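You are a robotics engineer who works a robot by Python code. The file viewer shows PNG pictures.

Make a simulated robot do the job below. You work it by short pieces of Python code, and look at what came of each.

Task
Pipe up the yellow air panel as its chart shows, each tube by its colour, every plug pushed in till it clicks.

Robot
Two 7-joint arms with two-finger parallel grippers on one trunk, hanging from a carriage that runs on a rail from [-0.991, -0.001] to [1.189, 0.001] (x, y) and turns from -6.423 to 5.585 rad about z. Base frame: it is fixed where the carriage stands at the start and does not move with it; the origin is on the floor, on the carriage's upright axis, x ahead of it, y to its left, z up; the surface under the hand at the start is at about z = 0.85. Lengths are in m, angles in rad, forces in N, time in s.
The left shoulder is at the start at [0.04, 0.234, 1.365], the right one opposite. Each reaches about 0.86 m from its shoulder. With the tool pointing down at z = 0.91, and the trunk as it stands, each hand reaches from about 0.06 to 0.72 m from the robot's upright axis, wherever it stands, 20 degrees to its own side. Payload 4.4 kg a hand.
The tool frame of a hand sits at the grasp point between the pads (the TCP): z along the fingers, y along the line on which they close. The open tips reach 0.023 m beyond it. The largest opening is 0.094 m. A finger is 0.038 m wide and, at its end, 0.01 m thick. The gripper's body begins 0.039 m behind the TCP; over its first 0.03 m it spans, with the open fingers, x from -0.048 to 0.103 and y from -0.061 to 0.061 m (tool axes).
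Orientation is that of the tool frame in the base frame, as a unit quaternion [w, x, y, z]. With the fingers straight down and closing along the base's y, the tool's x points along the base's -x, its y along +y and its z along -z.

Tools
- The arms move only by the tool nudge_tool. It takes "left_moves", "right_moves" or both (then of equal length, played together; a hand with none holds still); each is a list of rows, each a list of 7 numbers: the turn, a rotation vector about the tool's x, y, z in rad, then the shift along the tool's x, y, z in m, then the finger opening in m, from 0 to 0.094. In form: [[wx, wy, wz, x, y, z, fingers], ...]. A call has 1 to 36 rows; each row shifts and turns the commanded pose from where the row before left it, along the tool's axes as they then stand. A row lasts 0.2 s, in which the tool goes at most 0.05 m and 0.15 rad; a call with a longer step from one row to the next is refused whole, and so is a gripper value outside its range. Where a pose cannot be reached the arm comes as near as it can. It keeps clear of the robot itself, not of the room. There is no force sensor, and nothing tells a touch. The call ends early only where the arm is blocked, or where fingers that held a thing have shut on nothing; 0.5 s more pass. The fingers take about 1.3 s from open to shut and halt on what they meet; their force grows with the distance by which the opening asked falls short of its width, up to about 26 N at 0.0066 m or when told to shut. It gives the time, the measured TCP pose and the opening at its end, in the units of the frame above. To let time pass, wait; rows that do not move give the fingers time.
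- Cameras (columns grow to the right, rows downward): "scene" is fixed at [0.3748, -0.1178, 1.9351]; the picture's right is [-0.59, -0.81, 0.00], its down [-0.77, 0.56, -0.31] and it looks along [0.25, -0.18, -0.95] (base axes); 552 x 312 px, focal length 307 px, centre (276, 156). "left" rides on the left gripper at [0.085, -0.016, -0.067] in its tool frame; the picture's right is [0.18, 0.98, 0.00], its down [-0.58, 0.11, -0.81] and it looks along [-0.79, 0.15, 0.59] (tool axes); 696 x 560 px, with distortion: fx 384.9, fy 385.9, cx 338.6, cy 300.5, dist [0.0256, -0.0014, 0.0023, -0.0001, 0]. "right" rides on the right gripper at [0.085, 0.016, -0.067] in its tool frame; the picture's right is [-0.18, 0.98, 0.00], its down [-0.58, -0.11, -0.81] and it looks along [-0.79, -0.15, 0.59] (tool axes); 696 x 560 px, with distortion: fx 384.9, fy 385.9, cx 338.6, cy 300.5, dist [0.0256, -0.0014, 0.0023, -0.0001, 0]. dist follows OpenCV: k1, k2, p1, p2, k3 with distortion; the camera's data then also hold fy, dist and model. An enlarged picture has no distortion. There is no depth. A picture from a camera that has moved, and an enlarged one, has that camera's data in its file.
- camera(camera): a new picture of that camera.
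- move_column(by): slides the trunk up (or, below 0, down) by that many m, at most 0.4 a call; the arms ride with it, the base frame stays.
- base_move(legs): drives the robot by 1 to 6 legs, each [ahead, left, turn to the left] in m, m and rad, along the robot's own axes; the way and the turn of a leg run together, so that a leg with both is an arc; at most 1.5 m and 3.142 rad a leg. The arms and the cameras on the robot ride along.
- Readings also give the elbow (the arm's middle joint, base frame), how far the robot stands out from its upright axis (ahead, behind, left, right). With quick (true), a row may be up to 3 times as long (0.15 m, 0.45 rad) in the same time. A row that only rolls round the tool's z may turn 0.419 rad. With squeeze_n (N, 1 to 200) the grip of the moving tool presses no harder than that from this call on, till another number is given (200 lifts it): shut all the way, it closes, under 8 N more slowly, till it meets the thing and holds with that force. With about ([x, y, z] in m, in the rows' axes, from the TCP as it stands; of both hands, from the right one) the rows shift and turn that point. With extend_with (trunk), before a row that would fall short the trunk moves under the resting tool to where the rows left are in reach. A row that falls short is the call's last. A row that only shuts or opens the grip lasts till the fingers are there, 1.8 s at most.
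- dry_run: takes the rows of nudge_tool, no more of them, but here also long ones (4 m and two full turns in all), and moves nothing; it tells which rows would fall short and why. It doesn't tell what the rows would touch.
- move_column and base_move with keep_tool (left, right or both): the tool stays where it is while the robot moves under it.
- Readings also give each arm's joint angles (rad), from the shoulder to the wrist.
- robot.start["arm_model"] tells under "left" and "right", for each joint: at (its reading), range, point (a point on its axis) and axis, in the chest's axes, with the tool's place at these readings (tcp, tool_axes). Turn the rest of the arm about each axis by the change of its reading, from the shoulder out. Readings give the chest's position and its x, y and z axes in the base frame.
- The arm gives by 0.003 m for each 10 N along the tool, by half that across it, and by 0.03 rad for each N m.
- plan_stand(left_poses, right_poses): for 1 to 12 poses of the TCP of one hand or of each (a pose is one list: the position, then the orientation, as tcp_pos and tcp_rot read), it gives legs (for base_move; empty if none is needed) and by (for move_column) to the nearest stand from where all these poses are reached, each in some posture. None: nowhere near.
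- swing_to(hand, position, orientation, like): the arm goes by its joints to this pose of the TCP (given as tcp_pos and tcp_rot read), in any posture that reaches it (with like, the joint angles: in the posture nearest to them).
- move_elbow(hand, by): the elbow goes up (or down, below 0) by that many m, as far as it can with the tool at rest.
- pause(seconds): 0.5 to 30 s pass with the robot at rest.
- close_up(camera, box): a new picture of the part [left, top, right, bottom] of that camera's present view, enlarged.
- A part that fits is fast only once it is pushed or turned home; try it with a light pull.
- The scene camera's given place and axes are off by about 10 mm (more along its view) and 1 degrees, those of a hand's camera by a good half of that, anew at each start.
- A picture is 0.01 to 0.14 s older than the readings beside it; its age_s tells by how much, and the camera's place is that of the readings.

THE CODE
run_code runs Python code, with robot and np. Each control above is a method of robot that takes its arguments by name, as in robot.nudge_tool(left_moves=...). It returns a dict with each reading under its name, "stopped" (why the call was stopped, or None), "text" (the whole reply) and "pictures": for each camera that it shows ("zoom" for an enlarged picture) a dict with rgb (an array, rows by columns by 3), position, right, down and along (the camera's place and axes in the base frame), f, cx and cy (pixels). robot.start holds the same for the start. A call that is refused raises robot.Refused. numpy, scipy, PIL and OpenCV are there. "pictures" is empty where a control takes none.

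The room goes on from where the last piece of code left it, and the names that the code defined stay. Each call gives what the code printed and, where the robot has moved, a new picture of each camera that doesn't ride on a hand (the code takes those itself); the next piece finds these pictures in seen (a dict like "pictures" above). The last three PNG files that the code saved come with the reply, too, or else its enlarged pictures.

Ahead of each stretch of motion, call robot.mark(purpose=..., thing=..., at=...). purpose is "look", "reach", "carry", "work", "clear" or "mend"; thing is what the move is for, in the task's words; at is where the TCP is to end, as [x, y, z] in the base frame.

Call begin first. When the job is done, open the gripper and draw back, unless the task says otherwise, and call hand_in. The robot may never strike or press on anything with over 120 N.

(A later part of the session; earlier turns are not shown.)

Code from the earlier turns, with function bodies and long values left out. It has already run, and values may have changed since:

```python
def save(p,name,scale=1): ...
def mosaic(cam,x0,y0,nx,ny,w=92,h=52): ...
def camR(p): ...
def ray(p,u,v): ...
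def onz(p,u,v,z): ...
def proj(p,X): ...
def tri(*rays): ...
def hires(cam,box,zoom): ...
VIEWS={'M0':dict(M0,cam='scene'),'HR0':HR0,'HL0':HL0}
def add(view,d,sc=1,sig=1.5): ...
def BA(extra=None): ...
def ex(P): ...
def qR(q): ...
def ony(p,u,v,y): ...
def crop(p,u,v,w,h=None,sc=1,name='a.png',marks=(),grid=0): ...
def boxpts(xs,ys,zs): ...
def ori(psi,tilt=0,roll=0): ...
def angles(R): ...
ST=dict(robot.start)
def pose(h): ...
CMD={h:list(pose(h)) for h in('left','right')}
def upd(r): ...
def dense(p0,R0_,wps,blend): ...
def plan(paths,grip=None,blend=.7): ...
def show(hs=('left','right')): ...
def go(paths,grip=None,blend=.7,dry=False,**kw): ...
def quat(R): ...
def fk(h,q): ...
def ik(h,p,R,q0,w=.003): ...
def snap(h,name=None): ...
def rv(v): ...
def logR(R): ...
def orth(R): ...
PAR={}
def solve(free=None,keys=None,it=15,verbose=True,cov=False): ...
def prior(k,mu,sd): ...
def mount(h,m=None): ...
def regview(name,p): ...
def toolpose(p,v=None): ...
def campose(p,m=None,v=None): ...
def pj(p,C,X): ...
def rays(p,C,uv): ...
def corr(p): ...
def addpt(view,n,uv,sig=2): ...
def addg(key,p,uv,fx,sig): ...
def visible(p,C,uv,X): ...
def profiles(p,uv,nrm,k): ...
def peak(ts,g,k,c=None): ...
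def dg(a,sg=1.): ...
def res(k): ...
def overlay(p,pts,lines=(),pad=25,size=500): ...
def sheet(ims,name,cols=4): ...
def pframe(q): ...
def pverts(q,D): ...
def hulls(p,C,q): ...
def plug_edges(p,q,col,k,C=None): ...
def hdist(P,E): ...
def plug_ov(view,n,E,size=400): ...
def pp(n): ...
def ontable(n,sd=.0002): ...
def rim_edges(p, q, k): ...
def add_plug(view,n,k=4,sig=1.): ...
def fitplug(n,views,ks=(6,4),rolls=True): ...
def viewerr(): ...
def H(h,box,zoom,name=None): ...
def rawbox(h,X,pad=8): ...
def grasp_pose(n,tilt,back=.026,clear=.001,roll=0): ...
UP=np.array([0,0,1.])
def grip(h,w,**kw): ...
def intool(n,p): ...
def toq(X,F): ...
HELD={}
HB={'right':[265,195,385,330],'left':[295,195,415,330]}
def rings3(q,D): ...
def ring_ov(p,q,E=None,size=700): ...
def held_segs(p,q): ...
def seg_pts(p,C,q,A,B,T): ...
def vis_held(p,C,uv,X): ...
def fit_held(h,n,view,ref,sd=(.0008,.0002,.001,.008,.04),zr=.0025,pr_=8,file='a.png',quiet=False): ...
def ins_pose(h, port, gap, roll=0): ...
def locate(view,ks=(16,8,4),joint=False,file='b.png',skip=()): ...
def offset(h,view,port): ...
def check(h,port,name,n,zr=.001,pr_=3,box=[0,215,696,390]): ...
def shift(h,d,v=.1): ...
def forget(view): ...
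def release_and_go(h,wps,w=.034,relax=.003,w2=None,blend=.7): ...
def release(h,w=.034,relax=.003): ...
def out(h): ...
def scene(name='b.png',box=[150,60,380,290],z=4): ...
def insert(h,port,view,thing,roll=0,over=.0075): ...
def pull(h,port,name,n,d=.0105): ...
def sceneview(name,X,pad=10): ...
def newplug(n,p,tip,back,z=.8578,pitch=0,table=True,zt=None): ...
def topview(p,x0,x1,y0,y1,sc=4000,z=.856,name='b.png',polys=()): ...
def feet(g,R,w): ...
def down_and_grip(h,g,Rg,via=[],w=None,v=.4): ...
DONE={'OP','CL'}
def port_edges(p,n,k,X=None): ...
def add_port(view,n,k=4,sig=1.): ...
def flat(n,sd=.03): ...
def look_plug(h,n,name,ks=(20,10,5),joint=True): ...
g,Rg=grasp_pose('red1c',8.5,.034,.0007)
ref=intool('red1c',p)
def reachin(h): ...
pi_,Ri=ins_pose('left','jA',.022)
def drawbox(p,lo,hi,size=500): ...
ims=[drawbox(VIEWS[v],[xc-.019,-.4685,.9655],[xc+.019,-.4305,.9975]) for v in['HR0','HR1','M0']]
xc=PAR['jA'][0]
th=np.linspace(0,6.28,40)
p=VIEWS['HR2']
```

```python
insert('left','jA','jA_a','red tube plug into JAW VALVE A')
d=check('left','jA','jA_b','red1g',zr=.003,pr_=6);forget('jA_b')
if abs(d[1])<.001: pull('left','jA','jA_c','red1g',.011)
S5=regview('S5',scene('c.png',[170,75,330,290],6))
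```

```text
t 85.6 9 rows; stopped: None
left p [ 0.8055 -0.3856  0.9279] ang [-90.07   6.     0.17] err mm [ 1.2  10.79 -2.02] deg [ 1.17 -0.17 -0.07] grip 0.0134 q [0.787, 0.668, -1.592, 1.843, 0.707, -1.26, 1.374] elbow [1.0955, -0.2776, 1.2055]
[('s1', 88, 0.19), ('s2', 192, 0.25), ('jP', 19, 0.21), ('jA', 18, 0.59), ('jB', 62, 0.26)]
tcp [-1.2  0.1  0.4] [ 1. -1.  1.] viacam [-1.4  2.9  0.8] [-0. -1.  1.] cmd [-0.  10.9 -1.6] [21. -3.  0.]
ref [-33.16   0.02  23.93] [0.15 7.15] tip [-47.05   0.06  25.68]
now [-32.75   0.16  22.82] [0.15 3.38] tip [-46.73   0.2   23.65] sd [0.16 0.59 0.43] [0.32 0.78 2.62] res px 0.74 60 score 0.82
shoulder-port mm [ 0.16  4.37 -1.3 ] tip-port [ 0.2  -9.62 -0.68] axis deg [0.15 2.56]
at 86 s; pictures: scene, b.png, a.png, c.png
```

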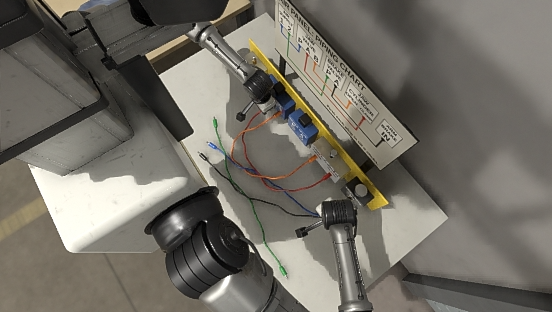

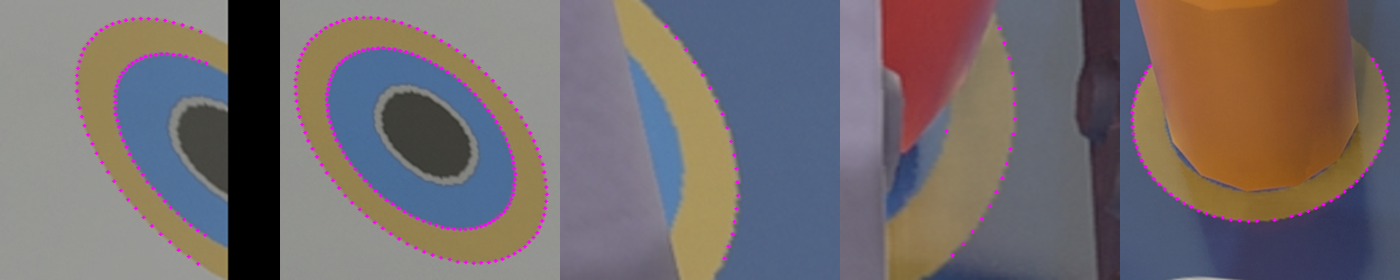

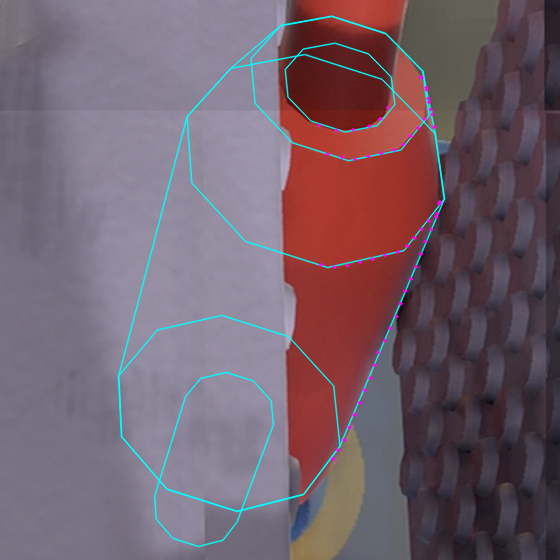

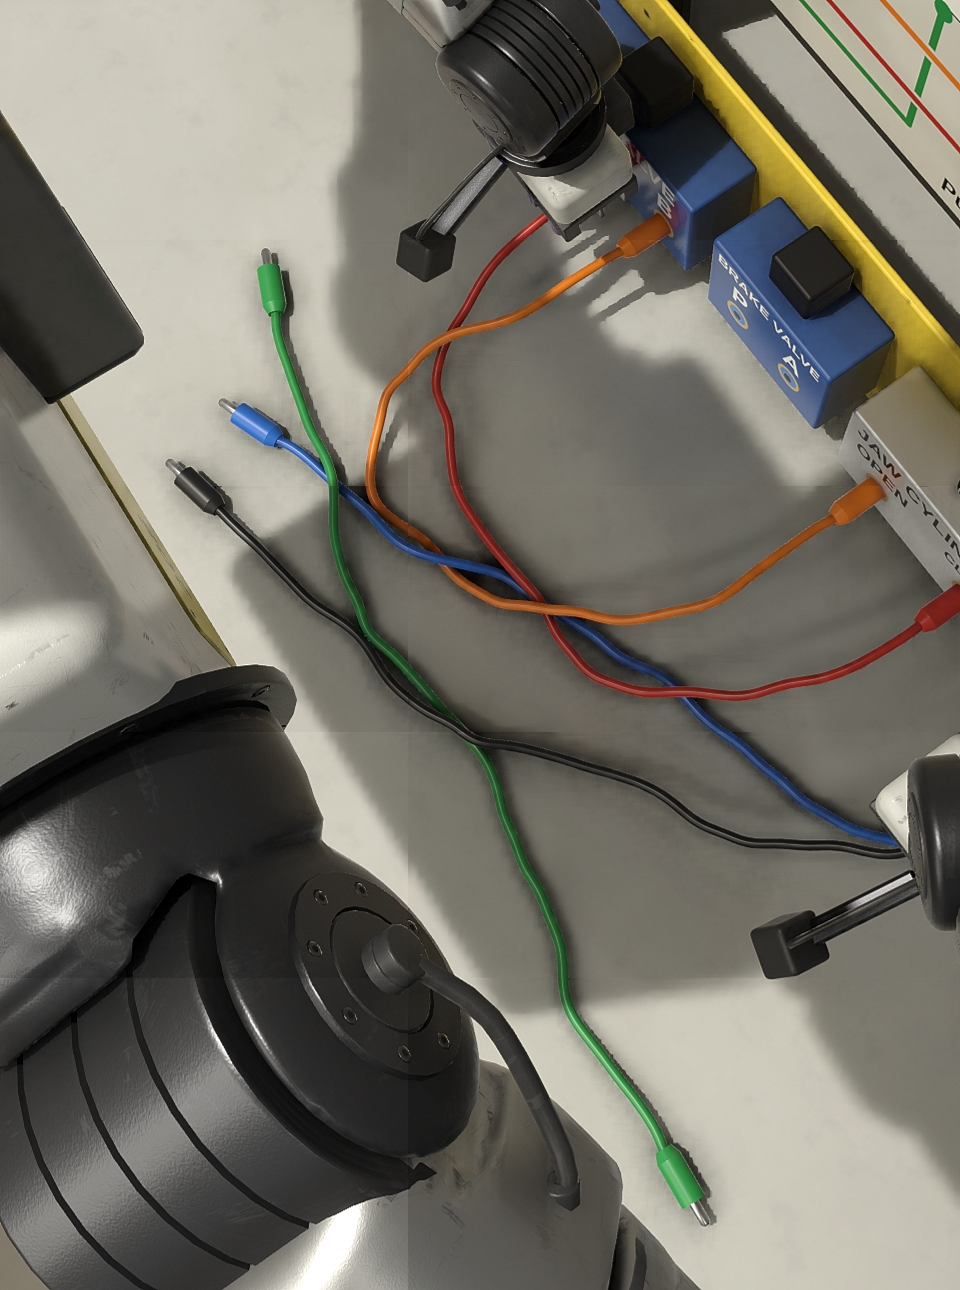

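```python
def about_grasp(h,d,dtilt=0,v=.1):
    s0,F=HELD[h];piv=s0-.02*F[:,0];p0,R0_=CMD[h];Rn=rv([-np.radians(dtilt),0,0])@R0_
    return (p0+R0_@piv+np.array(d)-Rn@piv,Rn,v)
go({'left':[about_grasp('left',[0,0,.003],1,.05)]},blend=.2)
d=check('left','jA','jA_d','red1g',zr=.003,pr_=6);forget('jA_d')
```

```text
t 86.7 3 rows; stopped: None
left p [ 0.8051 -0.3884  0.9299] ang [-90.07   6.89   0.25] err mm [ 0.8   7.64 -2.75] deg [ 1.27 -0.25 -0.06] grip 0.0134 q [0.787, 0.67, -1.592, 1.847, 0.689, -1.264, 1.379] elbow [1.0955, -0.2776, 1.2055]
[('s1', 68, 0.21), ('s2', 192, 0.24), ('jP', 50, 0.25), ('jA', 18, 0.8), ('jB', 64, 0.33)]
tcp [-0.9 -0.3 -0.1] [-0. -2.  0.] viacam [-1.5  2.5  1.7] [0. 2. 2.] cmd [-0.1  7.3 -2.8] [22. -6. -1.]
ref [-32.75   0.16  22.82] [0.15 3.38] tip [-46.73   0.2   23.65]
now [-32.65  -0.02  23.14] [-0.08  5.08] tip [-46.59  -0.04  24.38] sd [0.16 0.61 0.41] [0.32 0.77 2.59] res px 0.4 60 score 0.88
shoulder-port mm [-0.03  0.85  0.48] tip-port [ -0.07 -13.14   0.92] axis deg [-0.15  1.82]
at 87 s; pictures: scene, b.png, a.png
```

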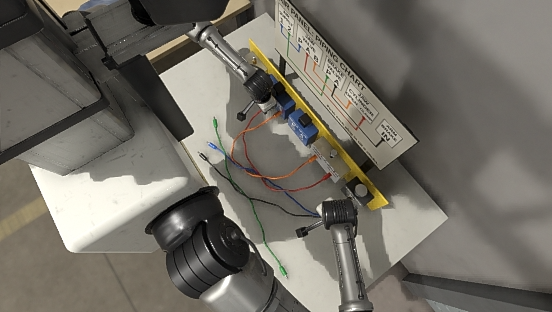

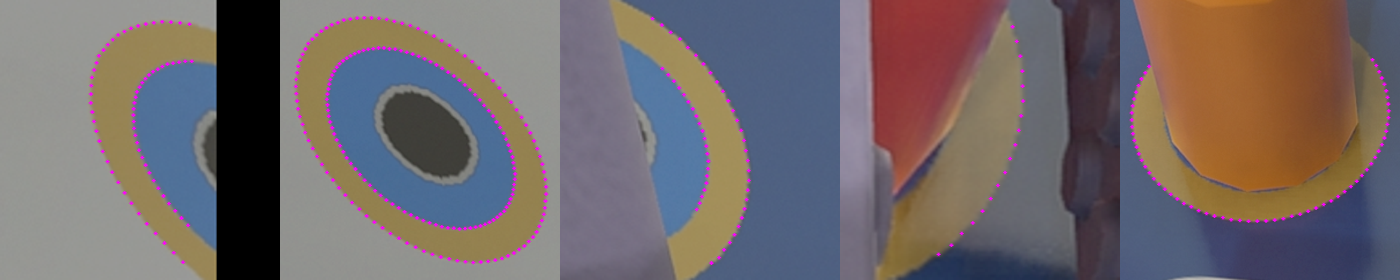

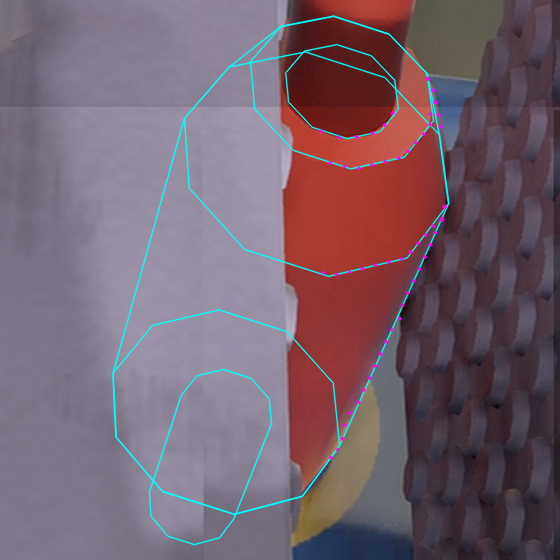

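```python
go({'left':[shift('left',[0,-.0015,0])]},blend=.2)
d=check('left','jA','jA_e','red1g',zr=.002,pr_=3);forget('jA_e')
go({'left':[shift('left',[0,.0125,-.002],.15)]},blend=.2)
d=check('left','jA','jA_f','red1g',zr=.002,pr_=4);forget('jA_f')
```

```text
t 87.3 2 rows; stopped: None
left p [ 0.8057 -0.3885  0.9287] ang [-90.22   6.89   0.42] err mm [ 1.4   9.04 -3.95] deg [ 1.27 -0.42 -0.21] grip 0.0134 q [0.787, 0.668, -1.59, 1.845, 0.691, -1.262, 1.374] elbow [1.0969, -0.2801, 1.2065]
[('s1', 60, 0.2), ('s2', 192, 0.24), ('jP', 55, 0.26), ('jA', 18, 0.81), ('jB', 64, 0.34)]
tcp [-1.4 -0.9  1.2] [-0.  2.  1.] viacam [-1.4  2.7  1.1] [-0. -1.  1.] cmd [ 0.   8.1 -2.8] [22. -6. -2.]
ref [-32.65  -0.02  23.14] [-0.08  5.08] tip [-46.59  -0.04  24.38]
now [-32.51   0.    23.27] [-0.01  5.49] tip [-46.45   0.    24.61] sd [0.16 0.61 0.41] [0.32 0.77 2.61] res px 0.46 60 score 0.88
shoulder-port mm [0.01 0.26 0.36] tip-port [ -0.03 -13.74   0.71] axis deg [-0.16  1.41]
t 88.4 3 rows; stopped: None
left p [ 0.8058 -0.388   0.9291] ang [-89.98   8.28   0.32] err mm [ 1.5  -2.96 -1.55] deg [-0.11 -0.32  0.02] grip 0.0134 q [0.775, 0.675, -1.59, 1.862, 0.654, -1.262, 1.395] elbow [1.1003, -0.2773, 1.2017]
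[('s1', 69, 0.22), ('s2', 192, 0.24), ('jP', 53, 0.21), ('jA', 18, 0.73), ('jB', 62, 0.34)]
tcp [-1.4 -1.   1.1] [-0.  2.  0.] viacam [-0.4  2.8  0.8] [-0. -0. -1.] cmd [ 0.1 -3.9 -0.5] [-2. -4.  1.]
ref [-32.51   0.    23.27] [-0.01  5.49] tip [-46.45   0.    24.61]
now [-32.33  -0.05  24.08] [-0.12  7.73] tip [-46.2   -0.08  25.97] sd [0.16 0.61 0.4 ] [0.32 0.74 2.41] res px 0.49 60 score 0.86
shoulder-port mm [0.1  0.36 0.69] tip-port [  0.08 -13.64   0.82] axis deg [-0.08  0.53]
at 88 s; pictures: scene, b.png, a.png
```

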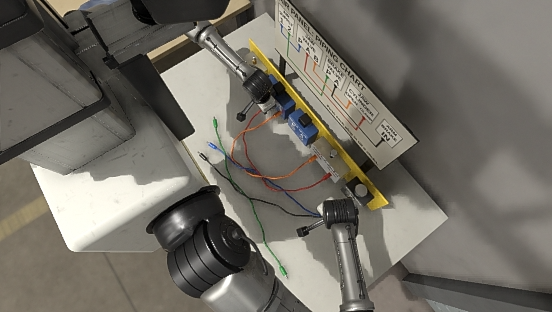

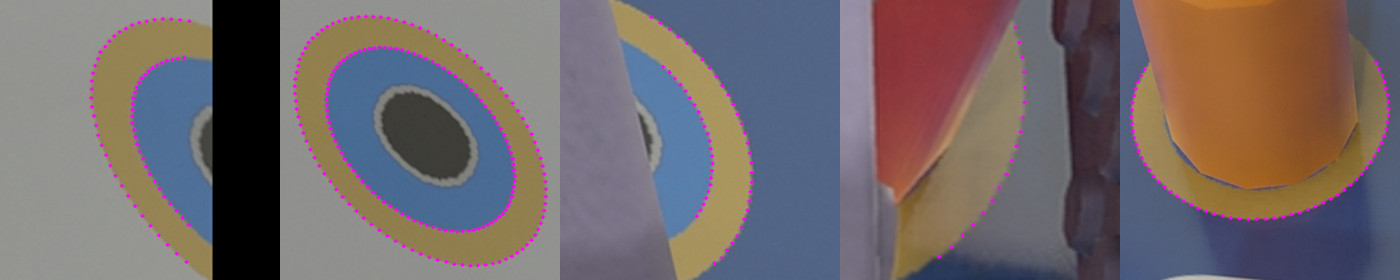

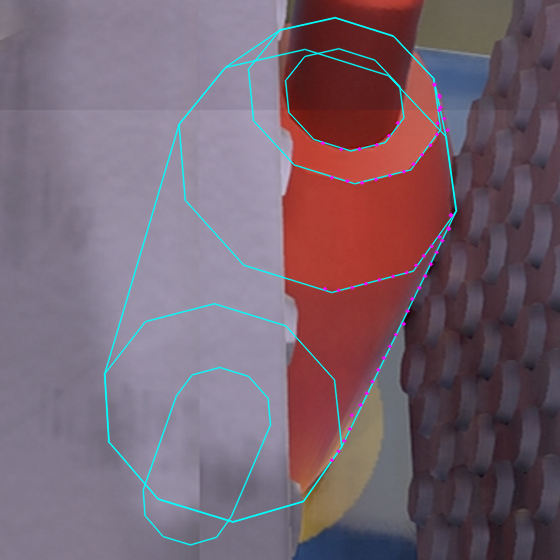

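```python
DONE.add('jA')
robot.mark(purpose='clear',thing='red tube plug',at=(CMD['left'][0]+[0,-.003,0]).tolist())
release('left',relax=.0035)
g,Rg=grasp_pose('bk1c',5,.027)
path={'left':[out('left'),([.795,-.25,.975],ori(-45,6)),(g+.06*UP,Rg),(g+.025*UP,Rg,.6)]}
go({'left':path['left']+[(g,Rg)]},dry=True)
```

```text
released None 0.0337
20 rows every row is in reach
at 89 s; pictures: scene
```

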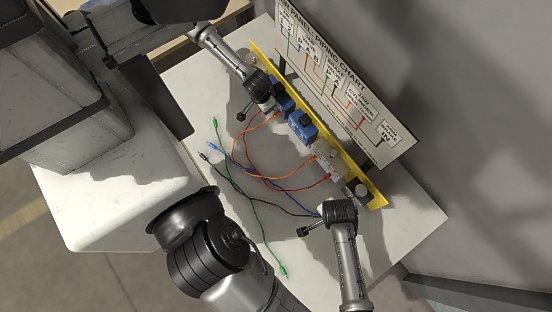

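```python
robot.mark(purpose='reach',thing='black tube plug',at=g.tolist())
go(path,{'left':lambda s_:.034 if s_<.4 else .028})
look_plug('left','bk1c','bk1_h');snap('left');
```

```text
t 93.8 20 rows; stopped: None
left p [ 0.7819 -0.1068  0.8993] ang [10.34  5.07  0.12] err mm [-1.02 -1.61 -1.76] deg [ 0.13 -0.05 -0.05] grip 0.0275 q [-0.264, 0.536, -1.056, 2.15, -0.003, -1.646, 2.927] elbow [1.0669, 0.0178, 1.0981]
cost 436.2 n 353
bk1c [ 0.8113 -0.1     0.8578] [ 10.6   0.5 -21.5]
tcp [-0.   0.1  1.3] [-1. -1. -1.] viacam [-0.1 -0.3  0.8] [1. 1. 1.] cmd [-1.1 -1.5 -0.4] [ 1. -1. -2.]
left cam in tool [ 0.0849 -0.017  -0.0693] [-0.7781 -0.6483  1.2758]
at 94 s; pictures: scene, a.png, left.png
```

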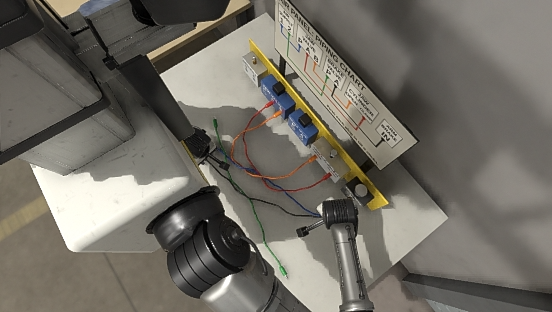

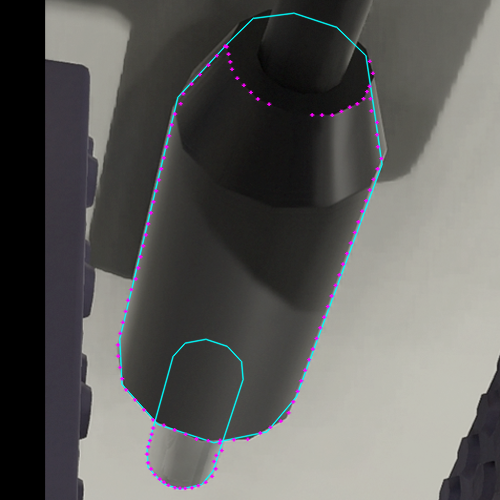

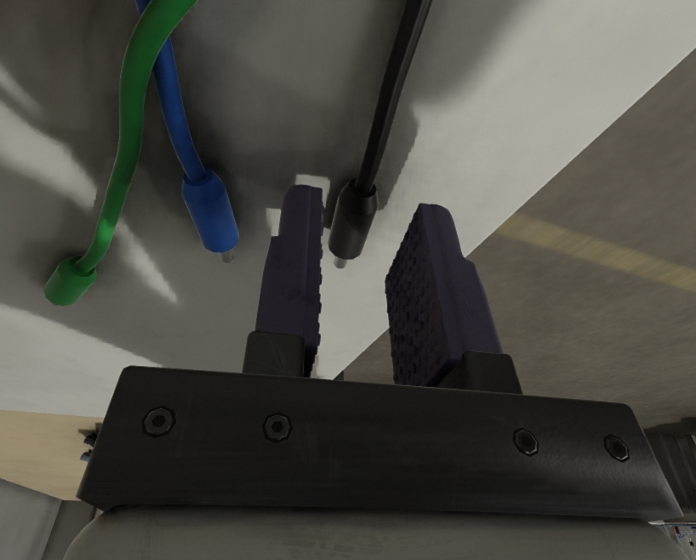

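```python
g,Rg=grasp_pose('bk1c',5,.026)
down_and_grip('left',g,Rg,v=.35)
p=H('left',HB['left'],4,'bk1_g');ref=intool('bk1c',p)
fit_held('left','bk1g','bk1_g',ref);print(reachin('left'))
pi_,Ri=ins_pose('left','bA',.022,12)
path={'left':[(g+[-.003,-.005,.06],ori(5,5),.5),([.72,-.24,.97],ori(-50,5,6),.8),(pi_+[0,.025,.002],Ri,.7),(pi_,Ri,.35)]}
go({'left':path['left']+[ins_pose('left','bA',-.01,12)]},dry=True)
```

```text
t 95.7 stopped None
left p [ 0.7846 -0.1033  0.8758] ang [10.91  5.07  0.09] err mm [ 0.5   1.81 -0.19] deg [ 0.1  -0.05  0.31] grip 0.0138 q [-0.36, 0.48, -0.942, 2.075, -0.058, -1.569, 2.827] elbow [1.0506, 0.0475, 1.0973]
ref [-25.4   -1.97  19.67] [-0.25  4.63] tip [-39.35  -2.03  20.8 ]
now [-25.08   0.01  19.95] [-0.15  4.42] tip [-39.04  -0.03  21.03] sd [0.54 0.23 0.35] [0.3  0.56 2.24] res px 0.34 60 score 0.71
[18.3, 17.8]
21 rows every row is in reach
at 96 s; pictures: scene, a.png
```

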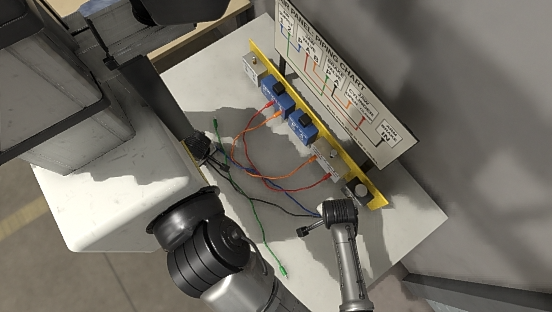

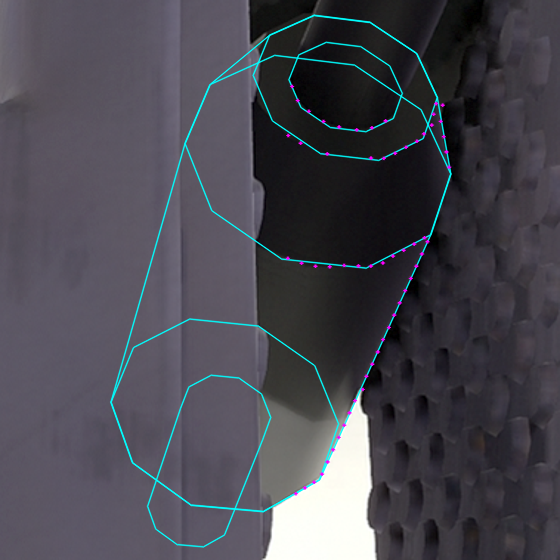

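```python
robot.mark(purpose='carry',thing='black tube plug to BRAKE VALVE A',at=pi_.tolist())
CMD['left'][0]=CMD['left'][0]+[0,.001,0]
go(path)
check('left','bA','bA_a','bk1g',zr=.002,pr_=6,box=[0,150,696,400]);snap('left');
```

```text
t 100.1 21 rows; stopped: None
left p [ 0.6271 -0.3742  0.9275] ang [-89.94   4.33  12.27] err mm [ 1.45  1.94 -0.27] deg [ 0.1  -0.27  0.08] grip 0.0137 q [0.559, 0.112, -1.297, 1.513, 0.431, -1.758, 1.271] elbow [0.8992, -0.2541, 1.1118]
[('jA', 50, 0.11), ('jB', 54, 0.06), ('OP', 46, 0.33)]
tcp [-0.3 -0.2  0.7] [-1.  1.  0.] viacam [-1.6  2.5  0.3] [0. 1. 3.] cmd [1.2 1.7 0.4] [ 1. -3.  2.]
ref [-25.08   0.01  19.95] [-0.15  4.42] tip [-39.04  -0.03  21.03]
now [-25.05  -0.01  19.87] [0.06 4.36] tip [-39.01   0.    20.93] sd [0.22 0.56 0.33] [0.38 0.49 2.46] res px 0.27 58 score 0.71
shoulder-port mm [ 1.26 23.78  0.45] tip-port [1.29 9.78 0.45] axis deg [0.14 0.02]
left cam in tool [ 0.0825 -0.0161 -0.0686] [-0.7799 -0.6482  1.2763]
at 100 s; pictures: scene, b.png, a.png, left.png
```

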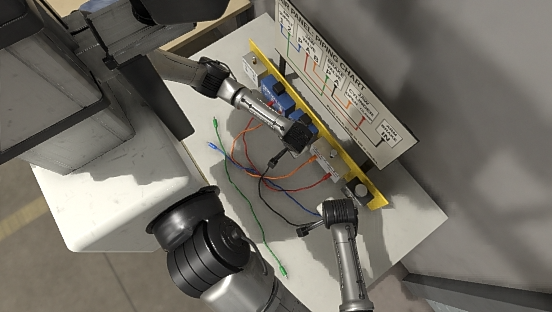

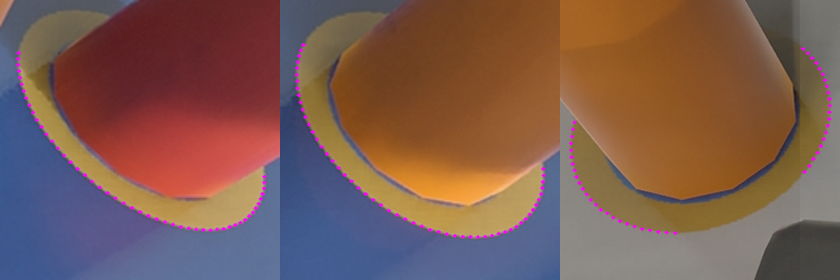

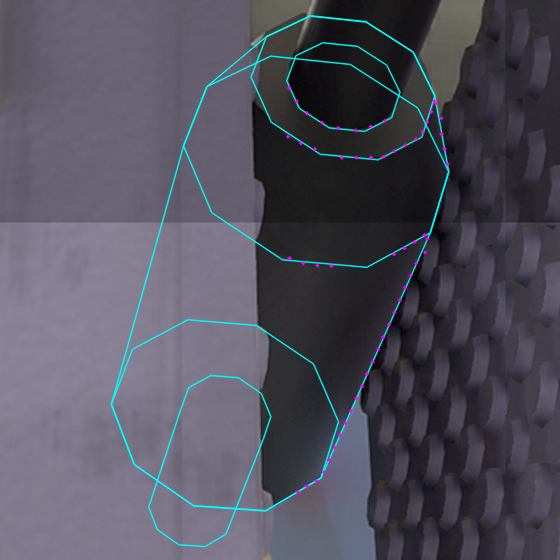

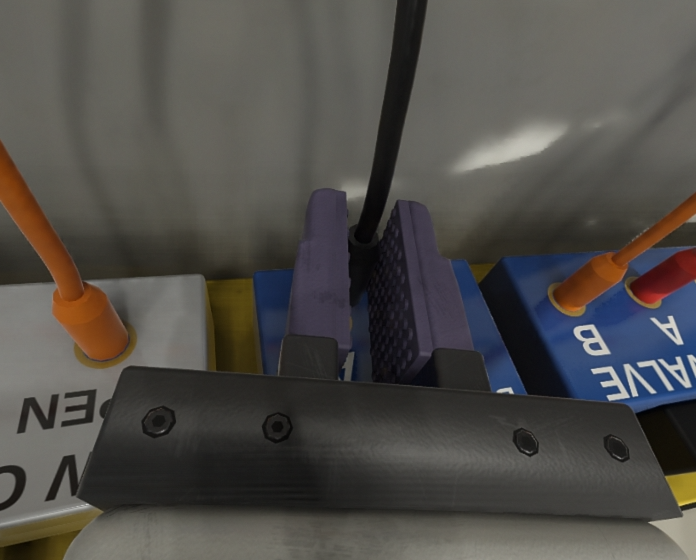

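```python
def feed(h,port,view,thing,roll=0):
    CMD[h]=list(toolpose(VIEWS[view]))
    robot.mark(purpose='work',thing=thing,at=ins_pose(h,port,0,roll)[0].tolist())
    go({h:[(*ins_pose(h,port,.018,roll),.1),(*ins_pose(h,port,.003,roll),.12)]},blend=.3)
feed('left','bA','bA_a','black tube plug into BRAKE VALVE A',12)
d=check('left','bA','bA_b','bk1g',zr=.003,pr_=5);forget('bA_b')
if d[1]<.0065:
    go({'left':[shift('left',[-d[0],-.0115,.0005-d[2]],.12)]},blend=.3)
    d=check('left','bA','bA_c','bk1g',zr=.003,pr_=5);forget('bA_c')
    if abs(d[1])<.0007: pull('left','bA','bA_d','bk1g',.012)
S6=regview('S6',scene('c.png',[170,75,360,290],6))
```

```text
t 101.7 6 rows; stopped: None
left p [ 0.6257 -0.3926  0.9277] ang [-89.9    4.25  11.53] err mm [ 0.02  2.59 -0.02] deg [0.12 0.47 0.13] grip 0.0137 q [0.595, 0.105, -1.292, 1.461, 0.466, -1.723, 1.248] elbow [0.8951, -0.2694, 1.1172]
[('jA', 38, 0.02), ('jB', 64, 0.22), ('bP', 61, 0.19), ('bA', 19, 0.23), ('OP', 61, 0.31)]
tcp [ 0.1 -0.2  0.1] [ 1. -0. -2.] viacam [-1.5  2.9  0.2] [-1.  2.  2.] cmd [0.1 2.4 0. ] [3. 8. 0.]
ref [-25.05  -0.01  19.87] [0.06 4.36] tip [-39.01   0.    20.93]
now [-25.     0.01  19.7 ] [-0.03  3.67] tip [-38.97   0.01  20.59] sd [0.22 0.56 0.33] [0.37 0.5  2.44] res px 0.31 55 score 0.71
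shoulder-port mm [-0.06  5.53  0.09] tip-port [-0.09 -8.47  0.21] axis deg [-0.14  0.48]
t 103.0 4 rows; stopped: None
left p [ 0.626  -0.3989  0.9278] ang [-90.11   3.65  11.78] err mm [ 0.26  7.79 -0.33] deg [0.7  0.22 0.03] grip 0.0137 q [0.607, 0.096, -1.283, 1.435, 0.475, -1.719, 1.23] elbow [0.8943, -0.273, 1.1197]
[('jA', 29, 0.03), ('jB', 63, 0.24), ('bP', 88, 0.22), ('bA', 10, 0.36), ('OP', 61, 0.3)]
tcp [-0.3  0.2  0.1] [-1.  1.  1.] viacam [-0.7  3.1  0.3] [1. 2. 1.] cmd [ 0.   8.  -0.2] [12.  5.  2.]
ref [-25.     0.01  19.7 ] [-0.03  3.67] tip [-38.97   0.01  20.59]
now [-24.97   0.03  19.41] [-0.09  3.02] tip [-38.95   0.    20.15] sd [0.22 0.56 0.37] [0.39 0.59 2.45] res px 0.25 54 score 0.6
shoulder-port mm [-0.04 -0.21  0.29] tip-port [ -0.11 -14.21   0.44] axis deg [-0.27  0.63]
t 103.8 3 rows; stopped: None
left p [ 0.6262 -0.3986  0.9274] ang [-90.03   4.48  11.62] err mm [ 0.46 -3.91 -0.73] deg [-0.11  0.38 -0.06] grip 0.0137 q [0.595, 0.103, -1.288, 1.452, 0.459, -1.716, 1.239] elbow [0.8988, -0.2683, 1.1211]
[('jA', 28, 0.02), ('jB', 63, 0.25), ('bP', 89, 0.22), ('bA', 13, 0.25), ('OP', 60, 0.35)]
tcp [-0.3  0.2  0.1] [0. 1. 1.] viacam [-1.5  3.1  0.5] [-0.  1.  0.] cmd [ 0.2 -3.7 -0.7] [-2.  8. -0.]
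ref [-24.97   0.03  19.41] [-0.09  3.02] tip [-38.95   0.    20.15]
now [-24.98   0.01  19.3 ] [-0.08  2.85] tip [-38.96  -0.01  19.99] sd [0.22 0.56 0.35] [0.39 0.56 2.3 ] res px 0.24 53 score 0.62
shoulder-port mm [-0.01 -0.13  0.32] tip-port [ -0.11 -14.12   0.71] axis deg [-0.4   1.57]
at 104 s; pictures: scene, b.png, a.png, c.png
```

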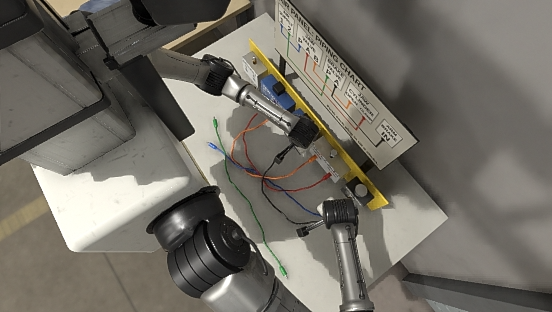

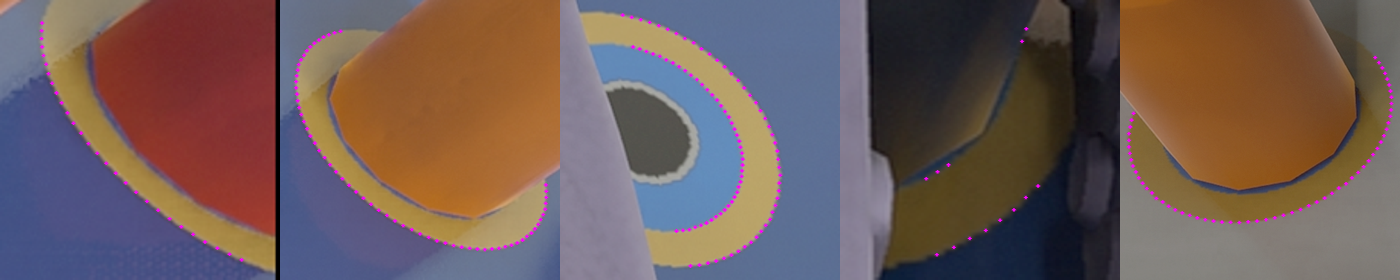

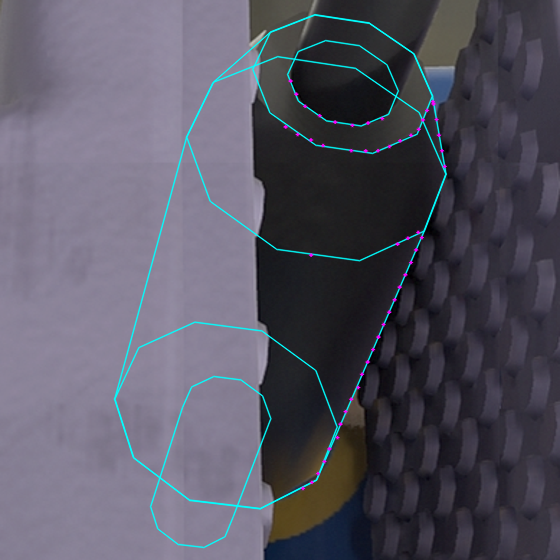

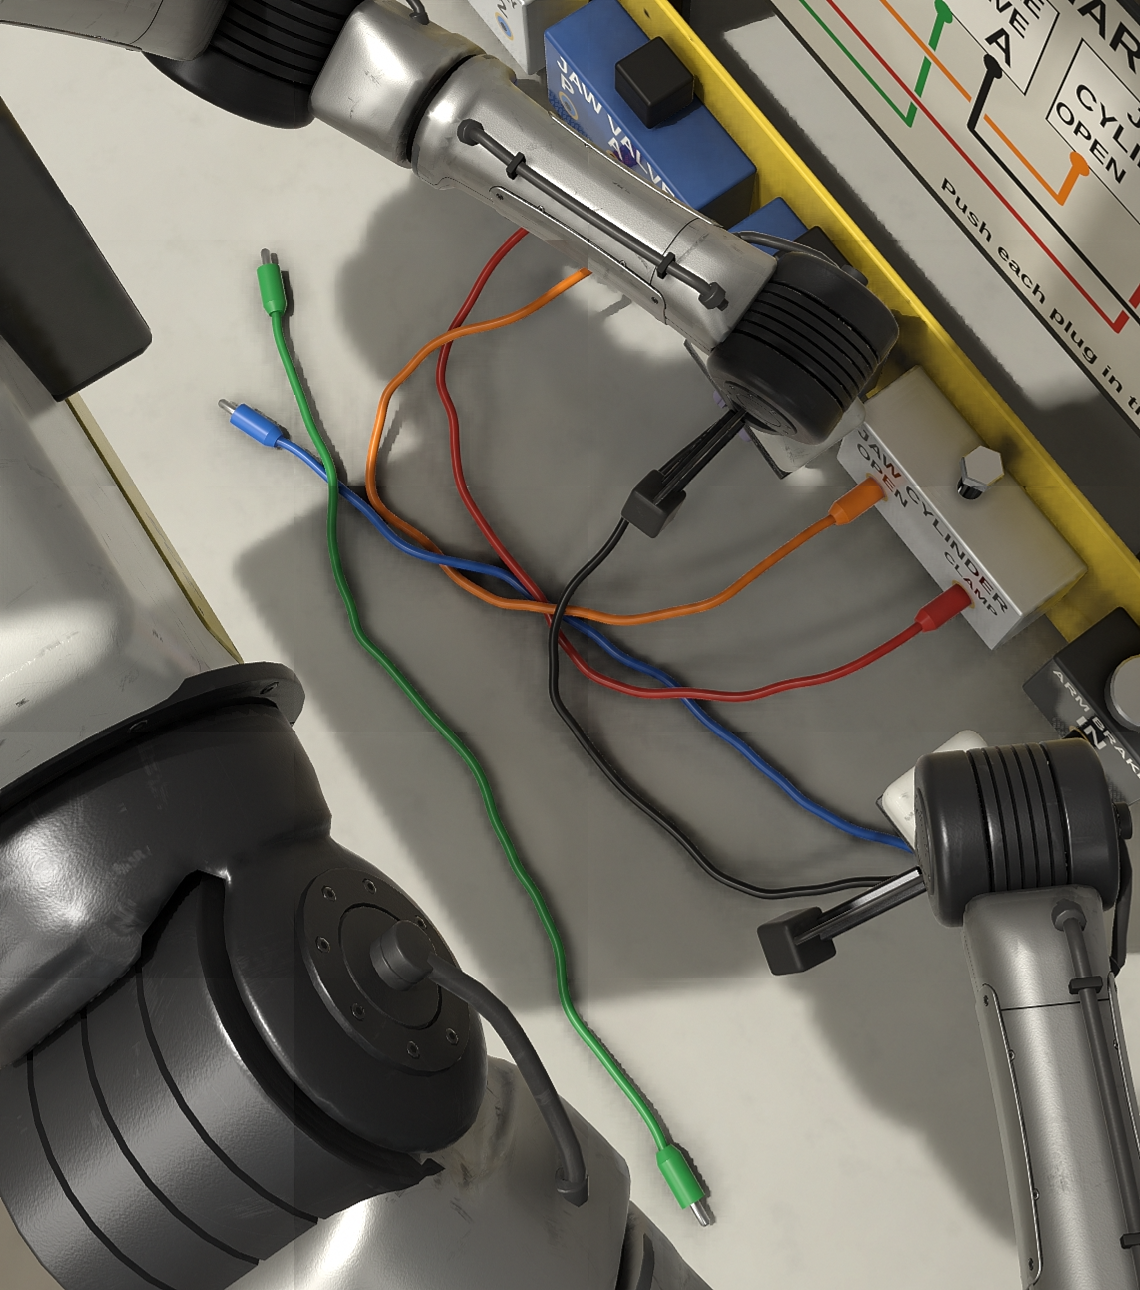

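```python
DONE.add('bA')
robot.mark(purpose='clear',thing='black tube plug',at=(CMD['left'][0]+[0,-.003,0]).tolist())
release('left',relax=.0035)
g,Rg=grasp_pose('gr1c',3.5,.027)
robot.mark(purpose='reach',thing='green tube plug',at=g.tolist())
go({'left':[out('left'),([.72,-.31,.975],ori(-65,4,4)),(g+.06*UP,Rg),(g+.025*UP,Rg,.6)]},{'left':lambda s_:.034 if s_<.4 else .030})
look_plug('left','gr1c','gr1_h');snap('left');
```

```text
released None 0.0335
t 108.2 15 rows; stopped: None
left p [ 0.8714 -0.209   0.8992] ang [-23.91   3.46  -0.32] err mm [ 0.44 -2.43 -1.34] deg [-0.28  0.16 -0.19] grip 0.0294 q [-0.159, 0.738, -0.864, 2.129, 0.267, -1.475, 2.197] elbow [1.134, -0.0337, 1.1325]
cost 448.4 n 371
gr1c [ 0.8965 -0.2178  0.8579] [-23.1  -2.   10.1]
tcp [ 1.1  0.6 -0.9] [-0.  0. -2.] viacam [-0.  -0.3 -0. ] [ 0. -0.  2.] cmd [ 1.5 -1.8 -2.2] [-5.  3. -6.]
left cam in tool [ 0.0845 -0.016  -0.0679] [-0.7778 -0.6473  1.2785]
at 108 s; pictures: scene, a.png, left.png
```

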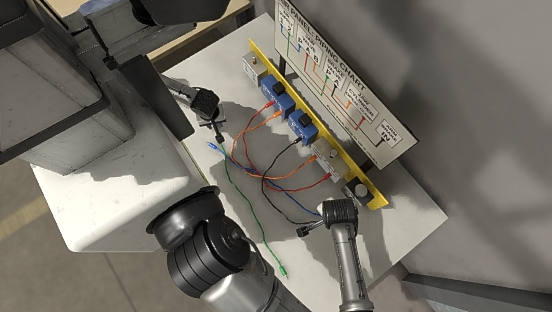

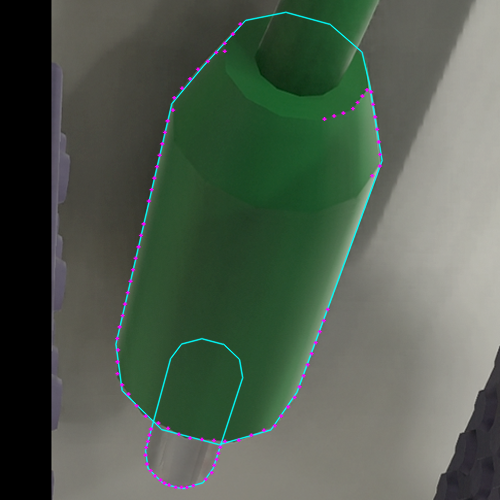

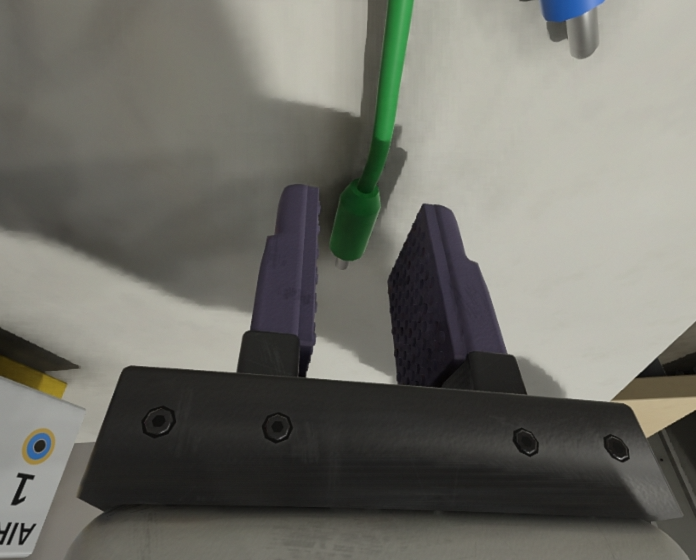

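```python
g,Rg=grasp_pose('gr1c',3.5,.026)
down_and_grip('left',g,Rg,v=.35)
p=H('left',HB['left'],4,'gr1_g');ref=intool('gr1c',p)
fit_held('left','gr1g','gr1_g',ref);print(reachin('left'))
assert .0125<ST['left_grip_width']<.0145
pi_,Ri=ins_pose('left','s2',.022)
robot.mark(purpose='carry',thing='green tube plug to AIR SUPPLY 2',at=pi_.tolist())
go({'left':[(g+[.012,-.008,.055],ori(-26,5),.55),(pi_+[0,.035,.002],Ri,.7),(pi_,Ri,.35)]})
check('left','s2','s2_a','gr1g',zr=.002,pr_=6);snap('left');
```

```text
t 110.0 stopped None
left p [ 0.8716 -0.2048  0.8765] ang [-22.73   3.24   0.18] err mm [0.04 2.31 0.88] deg [0.27 0.17 0.38] grip 0.0137 q [-0.166, 0.71, -0.864, 2.054, 0.255, -1.426, 2.196] elbow [1.1241, -0.0298, 1.127]
ref [-26.34  -1.88  20.12] [-0.28  5.24] tip [-40.28  -1.95  21.4 ]
now [-26.33  -0.01  19.9 ] [0.   5.11] tip [-40.28  -0.01  21.14] sd [0.55 0.18 0.39] [0.28 0.65 1.82] res px 0.55 67 score 0.68
[16.3, 15.8]
t 113.7 17 rows; stopped: None
left p [ 0.9238 -0.3758  0.9278] ang [-89.6    4.86  -0.18] err mm [-0.59 -0.78  0.05] deg [0.25 0.18 0.4 ] grip 0.0137 q [0.333, 0.881, -1.019, 1.904, 0.677, -1.29, 0.972] elbow [1.1656, -0.1589, 1.1861]
[('jP', 192, 0.3), ('jA', 38, 0.12)]
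tcp [ 0.5  0.3 -0.4] [1. 1. 1.] viacam [-1.   1.3 -0.5] [ 1. -1. -1.] cmd [-0.1 -0.4 -0.3] [5. 4. 8.]
ref [-26.33  -0.01  19.9 ] [0.   5.11] tip [-40.28  -0.01  21.14]
now [-26.26   0.01  19.65] [0.06 4.75] tip [-40.21   0.02  20.81] sd [0.15 0.57 0.38] [0.27 0.64 1.75] res px 0.74 71 score 0.77
shoulder-port mm [ 0.09 21.74 -0.22] tip-port [ 0.22  7.74 -0.21] axis deg [0.5  0.06]
left cam in tool [ 0.0841 -0.0162 -0.069 ] [-0.7789 -0.6454  1.2725]
at 114 s; pictures: scene, b.png, a.png, left.png
```

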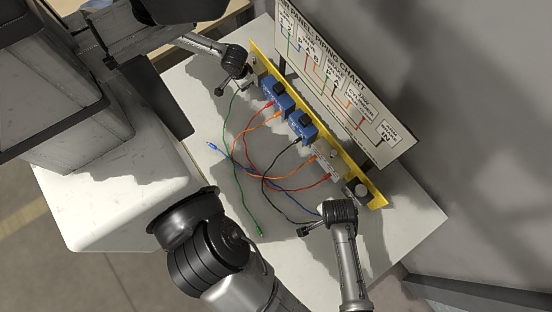

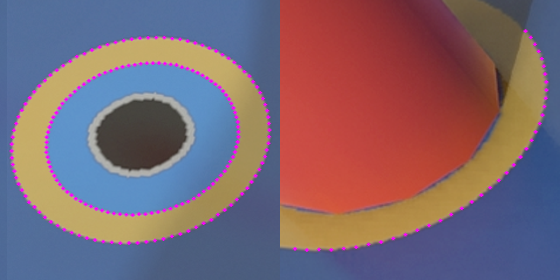

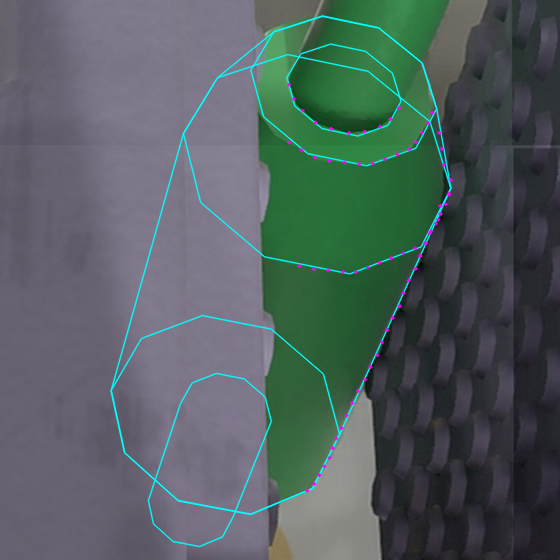

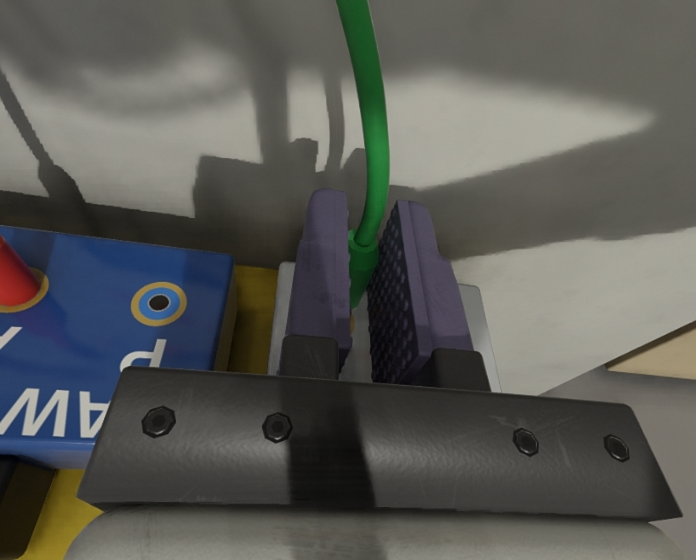

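```python
def plug_in(h,port,n,thing,roll=0):
    feed(h,port,port+'_a',thing,roll)
    d=check(h,port,port+'_b',n,zr=.003,pr_=5);forget(port+'_b')
    if d[1]>.0065: print('NOT IN');return
    go({h:[shift(h,[-d[0],-.0115,.0005-d[2]],.12)]},blend=.3)
    d=check(h,port,port+'_c',n,zr=.003,pr_=5);forget(port+'_c')
    if d[1]>.0007: print('NOT HOME');return
    return pull(h,port,port+'_d',n,.012)
plug_in('left','s2','gr1g','green tube plug into AIR SUPPLY 2')
S7=regview('S7',scene('c.png',[170,75,360,260],6))
```

```text
t 115.4 6 rows; stopped: None
left p [ 0.9248 -0.3896  0.9282] ang [-90.4    4.62   0.1 ] err mm [0.43 4.62 0.52] deg [ 0.14 -0.1  -0.4 ] grip 0.0137 q [0.367, 0.859, -1.018, 1.861, 0.698, -1.299, 0.93] elbow [1.1603, -0.1713, 1.184]
[('s1', 54, 0.19), ('s2', 25, 0.63), ('jP', 192, 0.25), ('jA', 29, 0.28)]
tcp [-0.3 -1.4 -0.1] [-0.  0.  3.] viacam [-1.6  1.3  0.2] [ 0. -1.  1.] cmd [0.1 3.2 0.4] [ 2. -1. -4.]
ref [-26.26   0.01  19.65] [0.06 4.75] tip [-40.21   0.02  20.81]
now [-26.24  -0.02  19.61] [0.05 4.73] tip [-40.19  -0.01  20.77] sd [0.15 0.56 0.38] [0.27 0.64 1.77] res px 0.74 71 score 0.77
shoulder-port mm [0.01 6.31 0.36] tip-port [-0.04 -7.69  0.34] axis deg [-0.21 -0.09]
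t 116.8 4 rows; stopped: None
left p [ 0.9242 -0.3972  0.9283] ang [-90.24   4.13   0.09] err mm [-0.16  8.52  0.48] deg [ 0.62 -0.09 -0.24] grip 0.0137 q [0.386, 0.846, -1.014, 1.838, 0.717, -1.309, 0.913] elbow [1.1539, -0.1774, 1.1847]
[('s1', 85, 0.2), ('s2', 9, 0.32), ('jP', 192, 0.26)]
tcp [0.3 0.1 0.1] [ 0. -1.  0.] viacam [-1.8  1.5  0.2] [-0.  0.  1.] cmd [0.1 8.6 0.6] [11. -3. -4.]
ref [-26.24  -0.02  19.61] [0.05 4.73] tip [-40.19  -0.01  20.77]
now [-26.19   0.    19.54] [0.06 4.62] tip [-40.15   0.02  20.67] sd [0.15 0.56 0.38] [0.28 0.65 1.74] res px 0.68 72 score 0.77
shoulder-port mm [0.03 0.4  0.49] tip-port [ -0.01 -13.6    0.36] axis deg [-0.17 -0.51]
t 117.9 3 rows; stopped: None
left p [ 0.9241 -0.3971  0.9277] ang [-90.07   5.11   0.25] err mm [-0.26 -3.38 -0.12] deg [-0.35 -0.25 -0.07] grip 0.0137 q [0.384, 0.859, -1.035, 1.85, 0.7, -1.29, 0.937] elbow [1.1585, -0.1711, 1.1846]
[('s1', 84, 0.21), ('s2', 9, 0.29), ('jP', 192, 0.26)]
tcp [0.3 0.3 0.1] [ 1.  1. -1.] viacam [-2.6  1.4  0.8] [-1. -1.  2.] cmd [ 0.1 -3.1 -0. ] [-5. -3. -3.]
ref [-26.19   0.    19.54] [0.06 4.62] tip [-40.15   0.02  20.67]
now [-26.21   0.    19.5 ] [0.06 4.57] tip [-40.17   0.02  20.62] sd [0.15 0.56 0.38] [0.28 0.65 1.72] res px 0.63 72 score 0.75
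shoulder-port mm [0.03 0.38 0.4 ] tip-port [  0.01 -13.62   0.52] axis deg [-0.09  0.48]
at 118 s; pictures: scene, b.png, a.png, c.png
```

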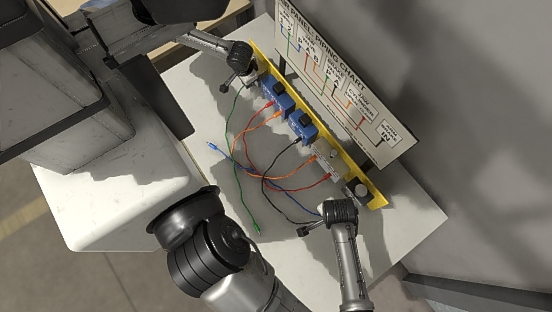

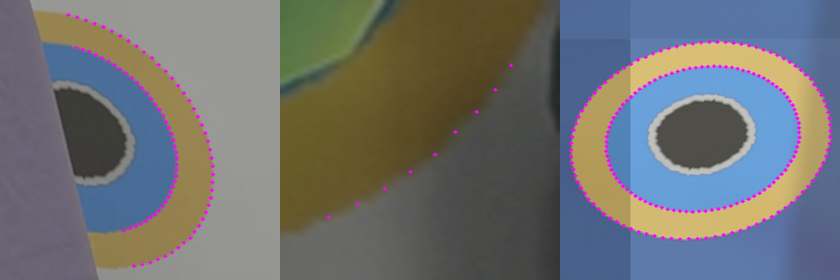

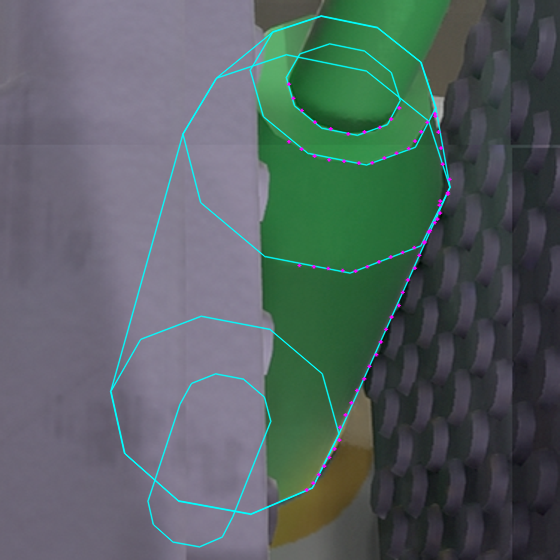

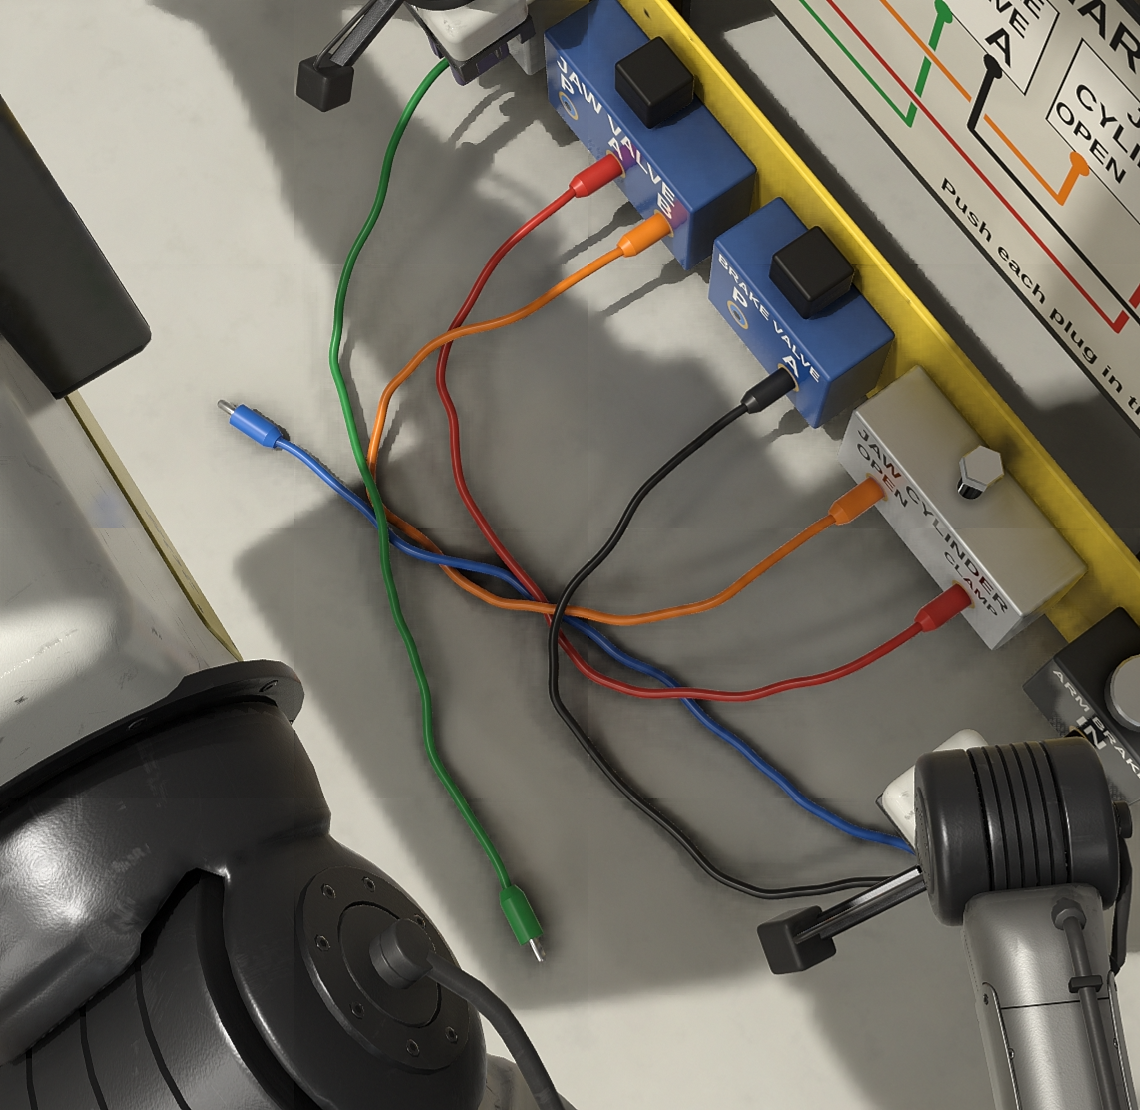

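```python
DONE.add('s2')
newplug('gr2c',S7,(541,959),(509,887));flat('gr2c');Es,sd=fitplug('gr2c',['S7'],(5,3),rolls=False);pp('gr2c')
robot.mark(purpose='clear',thing='green tube plug',at=(CMD['left'][0]+[0,-.003,0]).tolist())
release('left',relax=.003)
gb,Rgb=grasp_pose('bl1c',4,.026)
g,Rg=grasp_pose('gr2c',5,.027)
path={'left':[out('left'),([.88,-.29,.975],ori(-50,4)),(gb+.095*UP,Rgb)],'right':[(g+.08*UP,Rg),(g+.025*UP,Rg,.6)]}
go(path,dry=True)
```

```text
gr2c [ 0.4579 -0.1131  0.8578] [172.6   0.   16.9]
released None 0.0335
19 rows every row is in reach
at 119 s; pictures: scene
```

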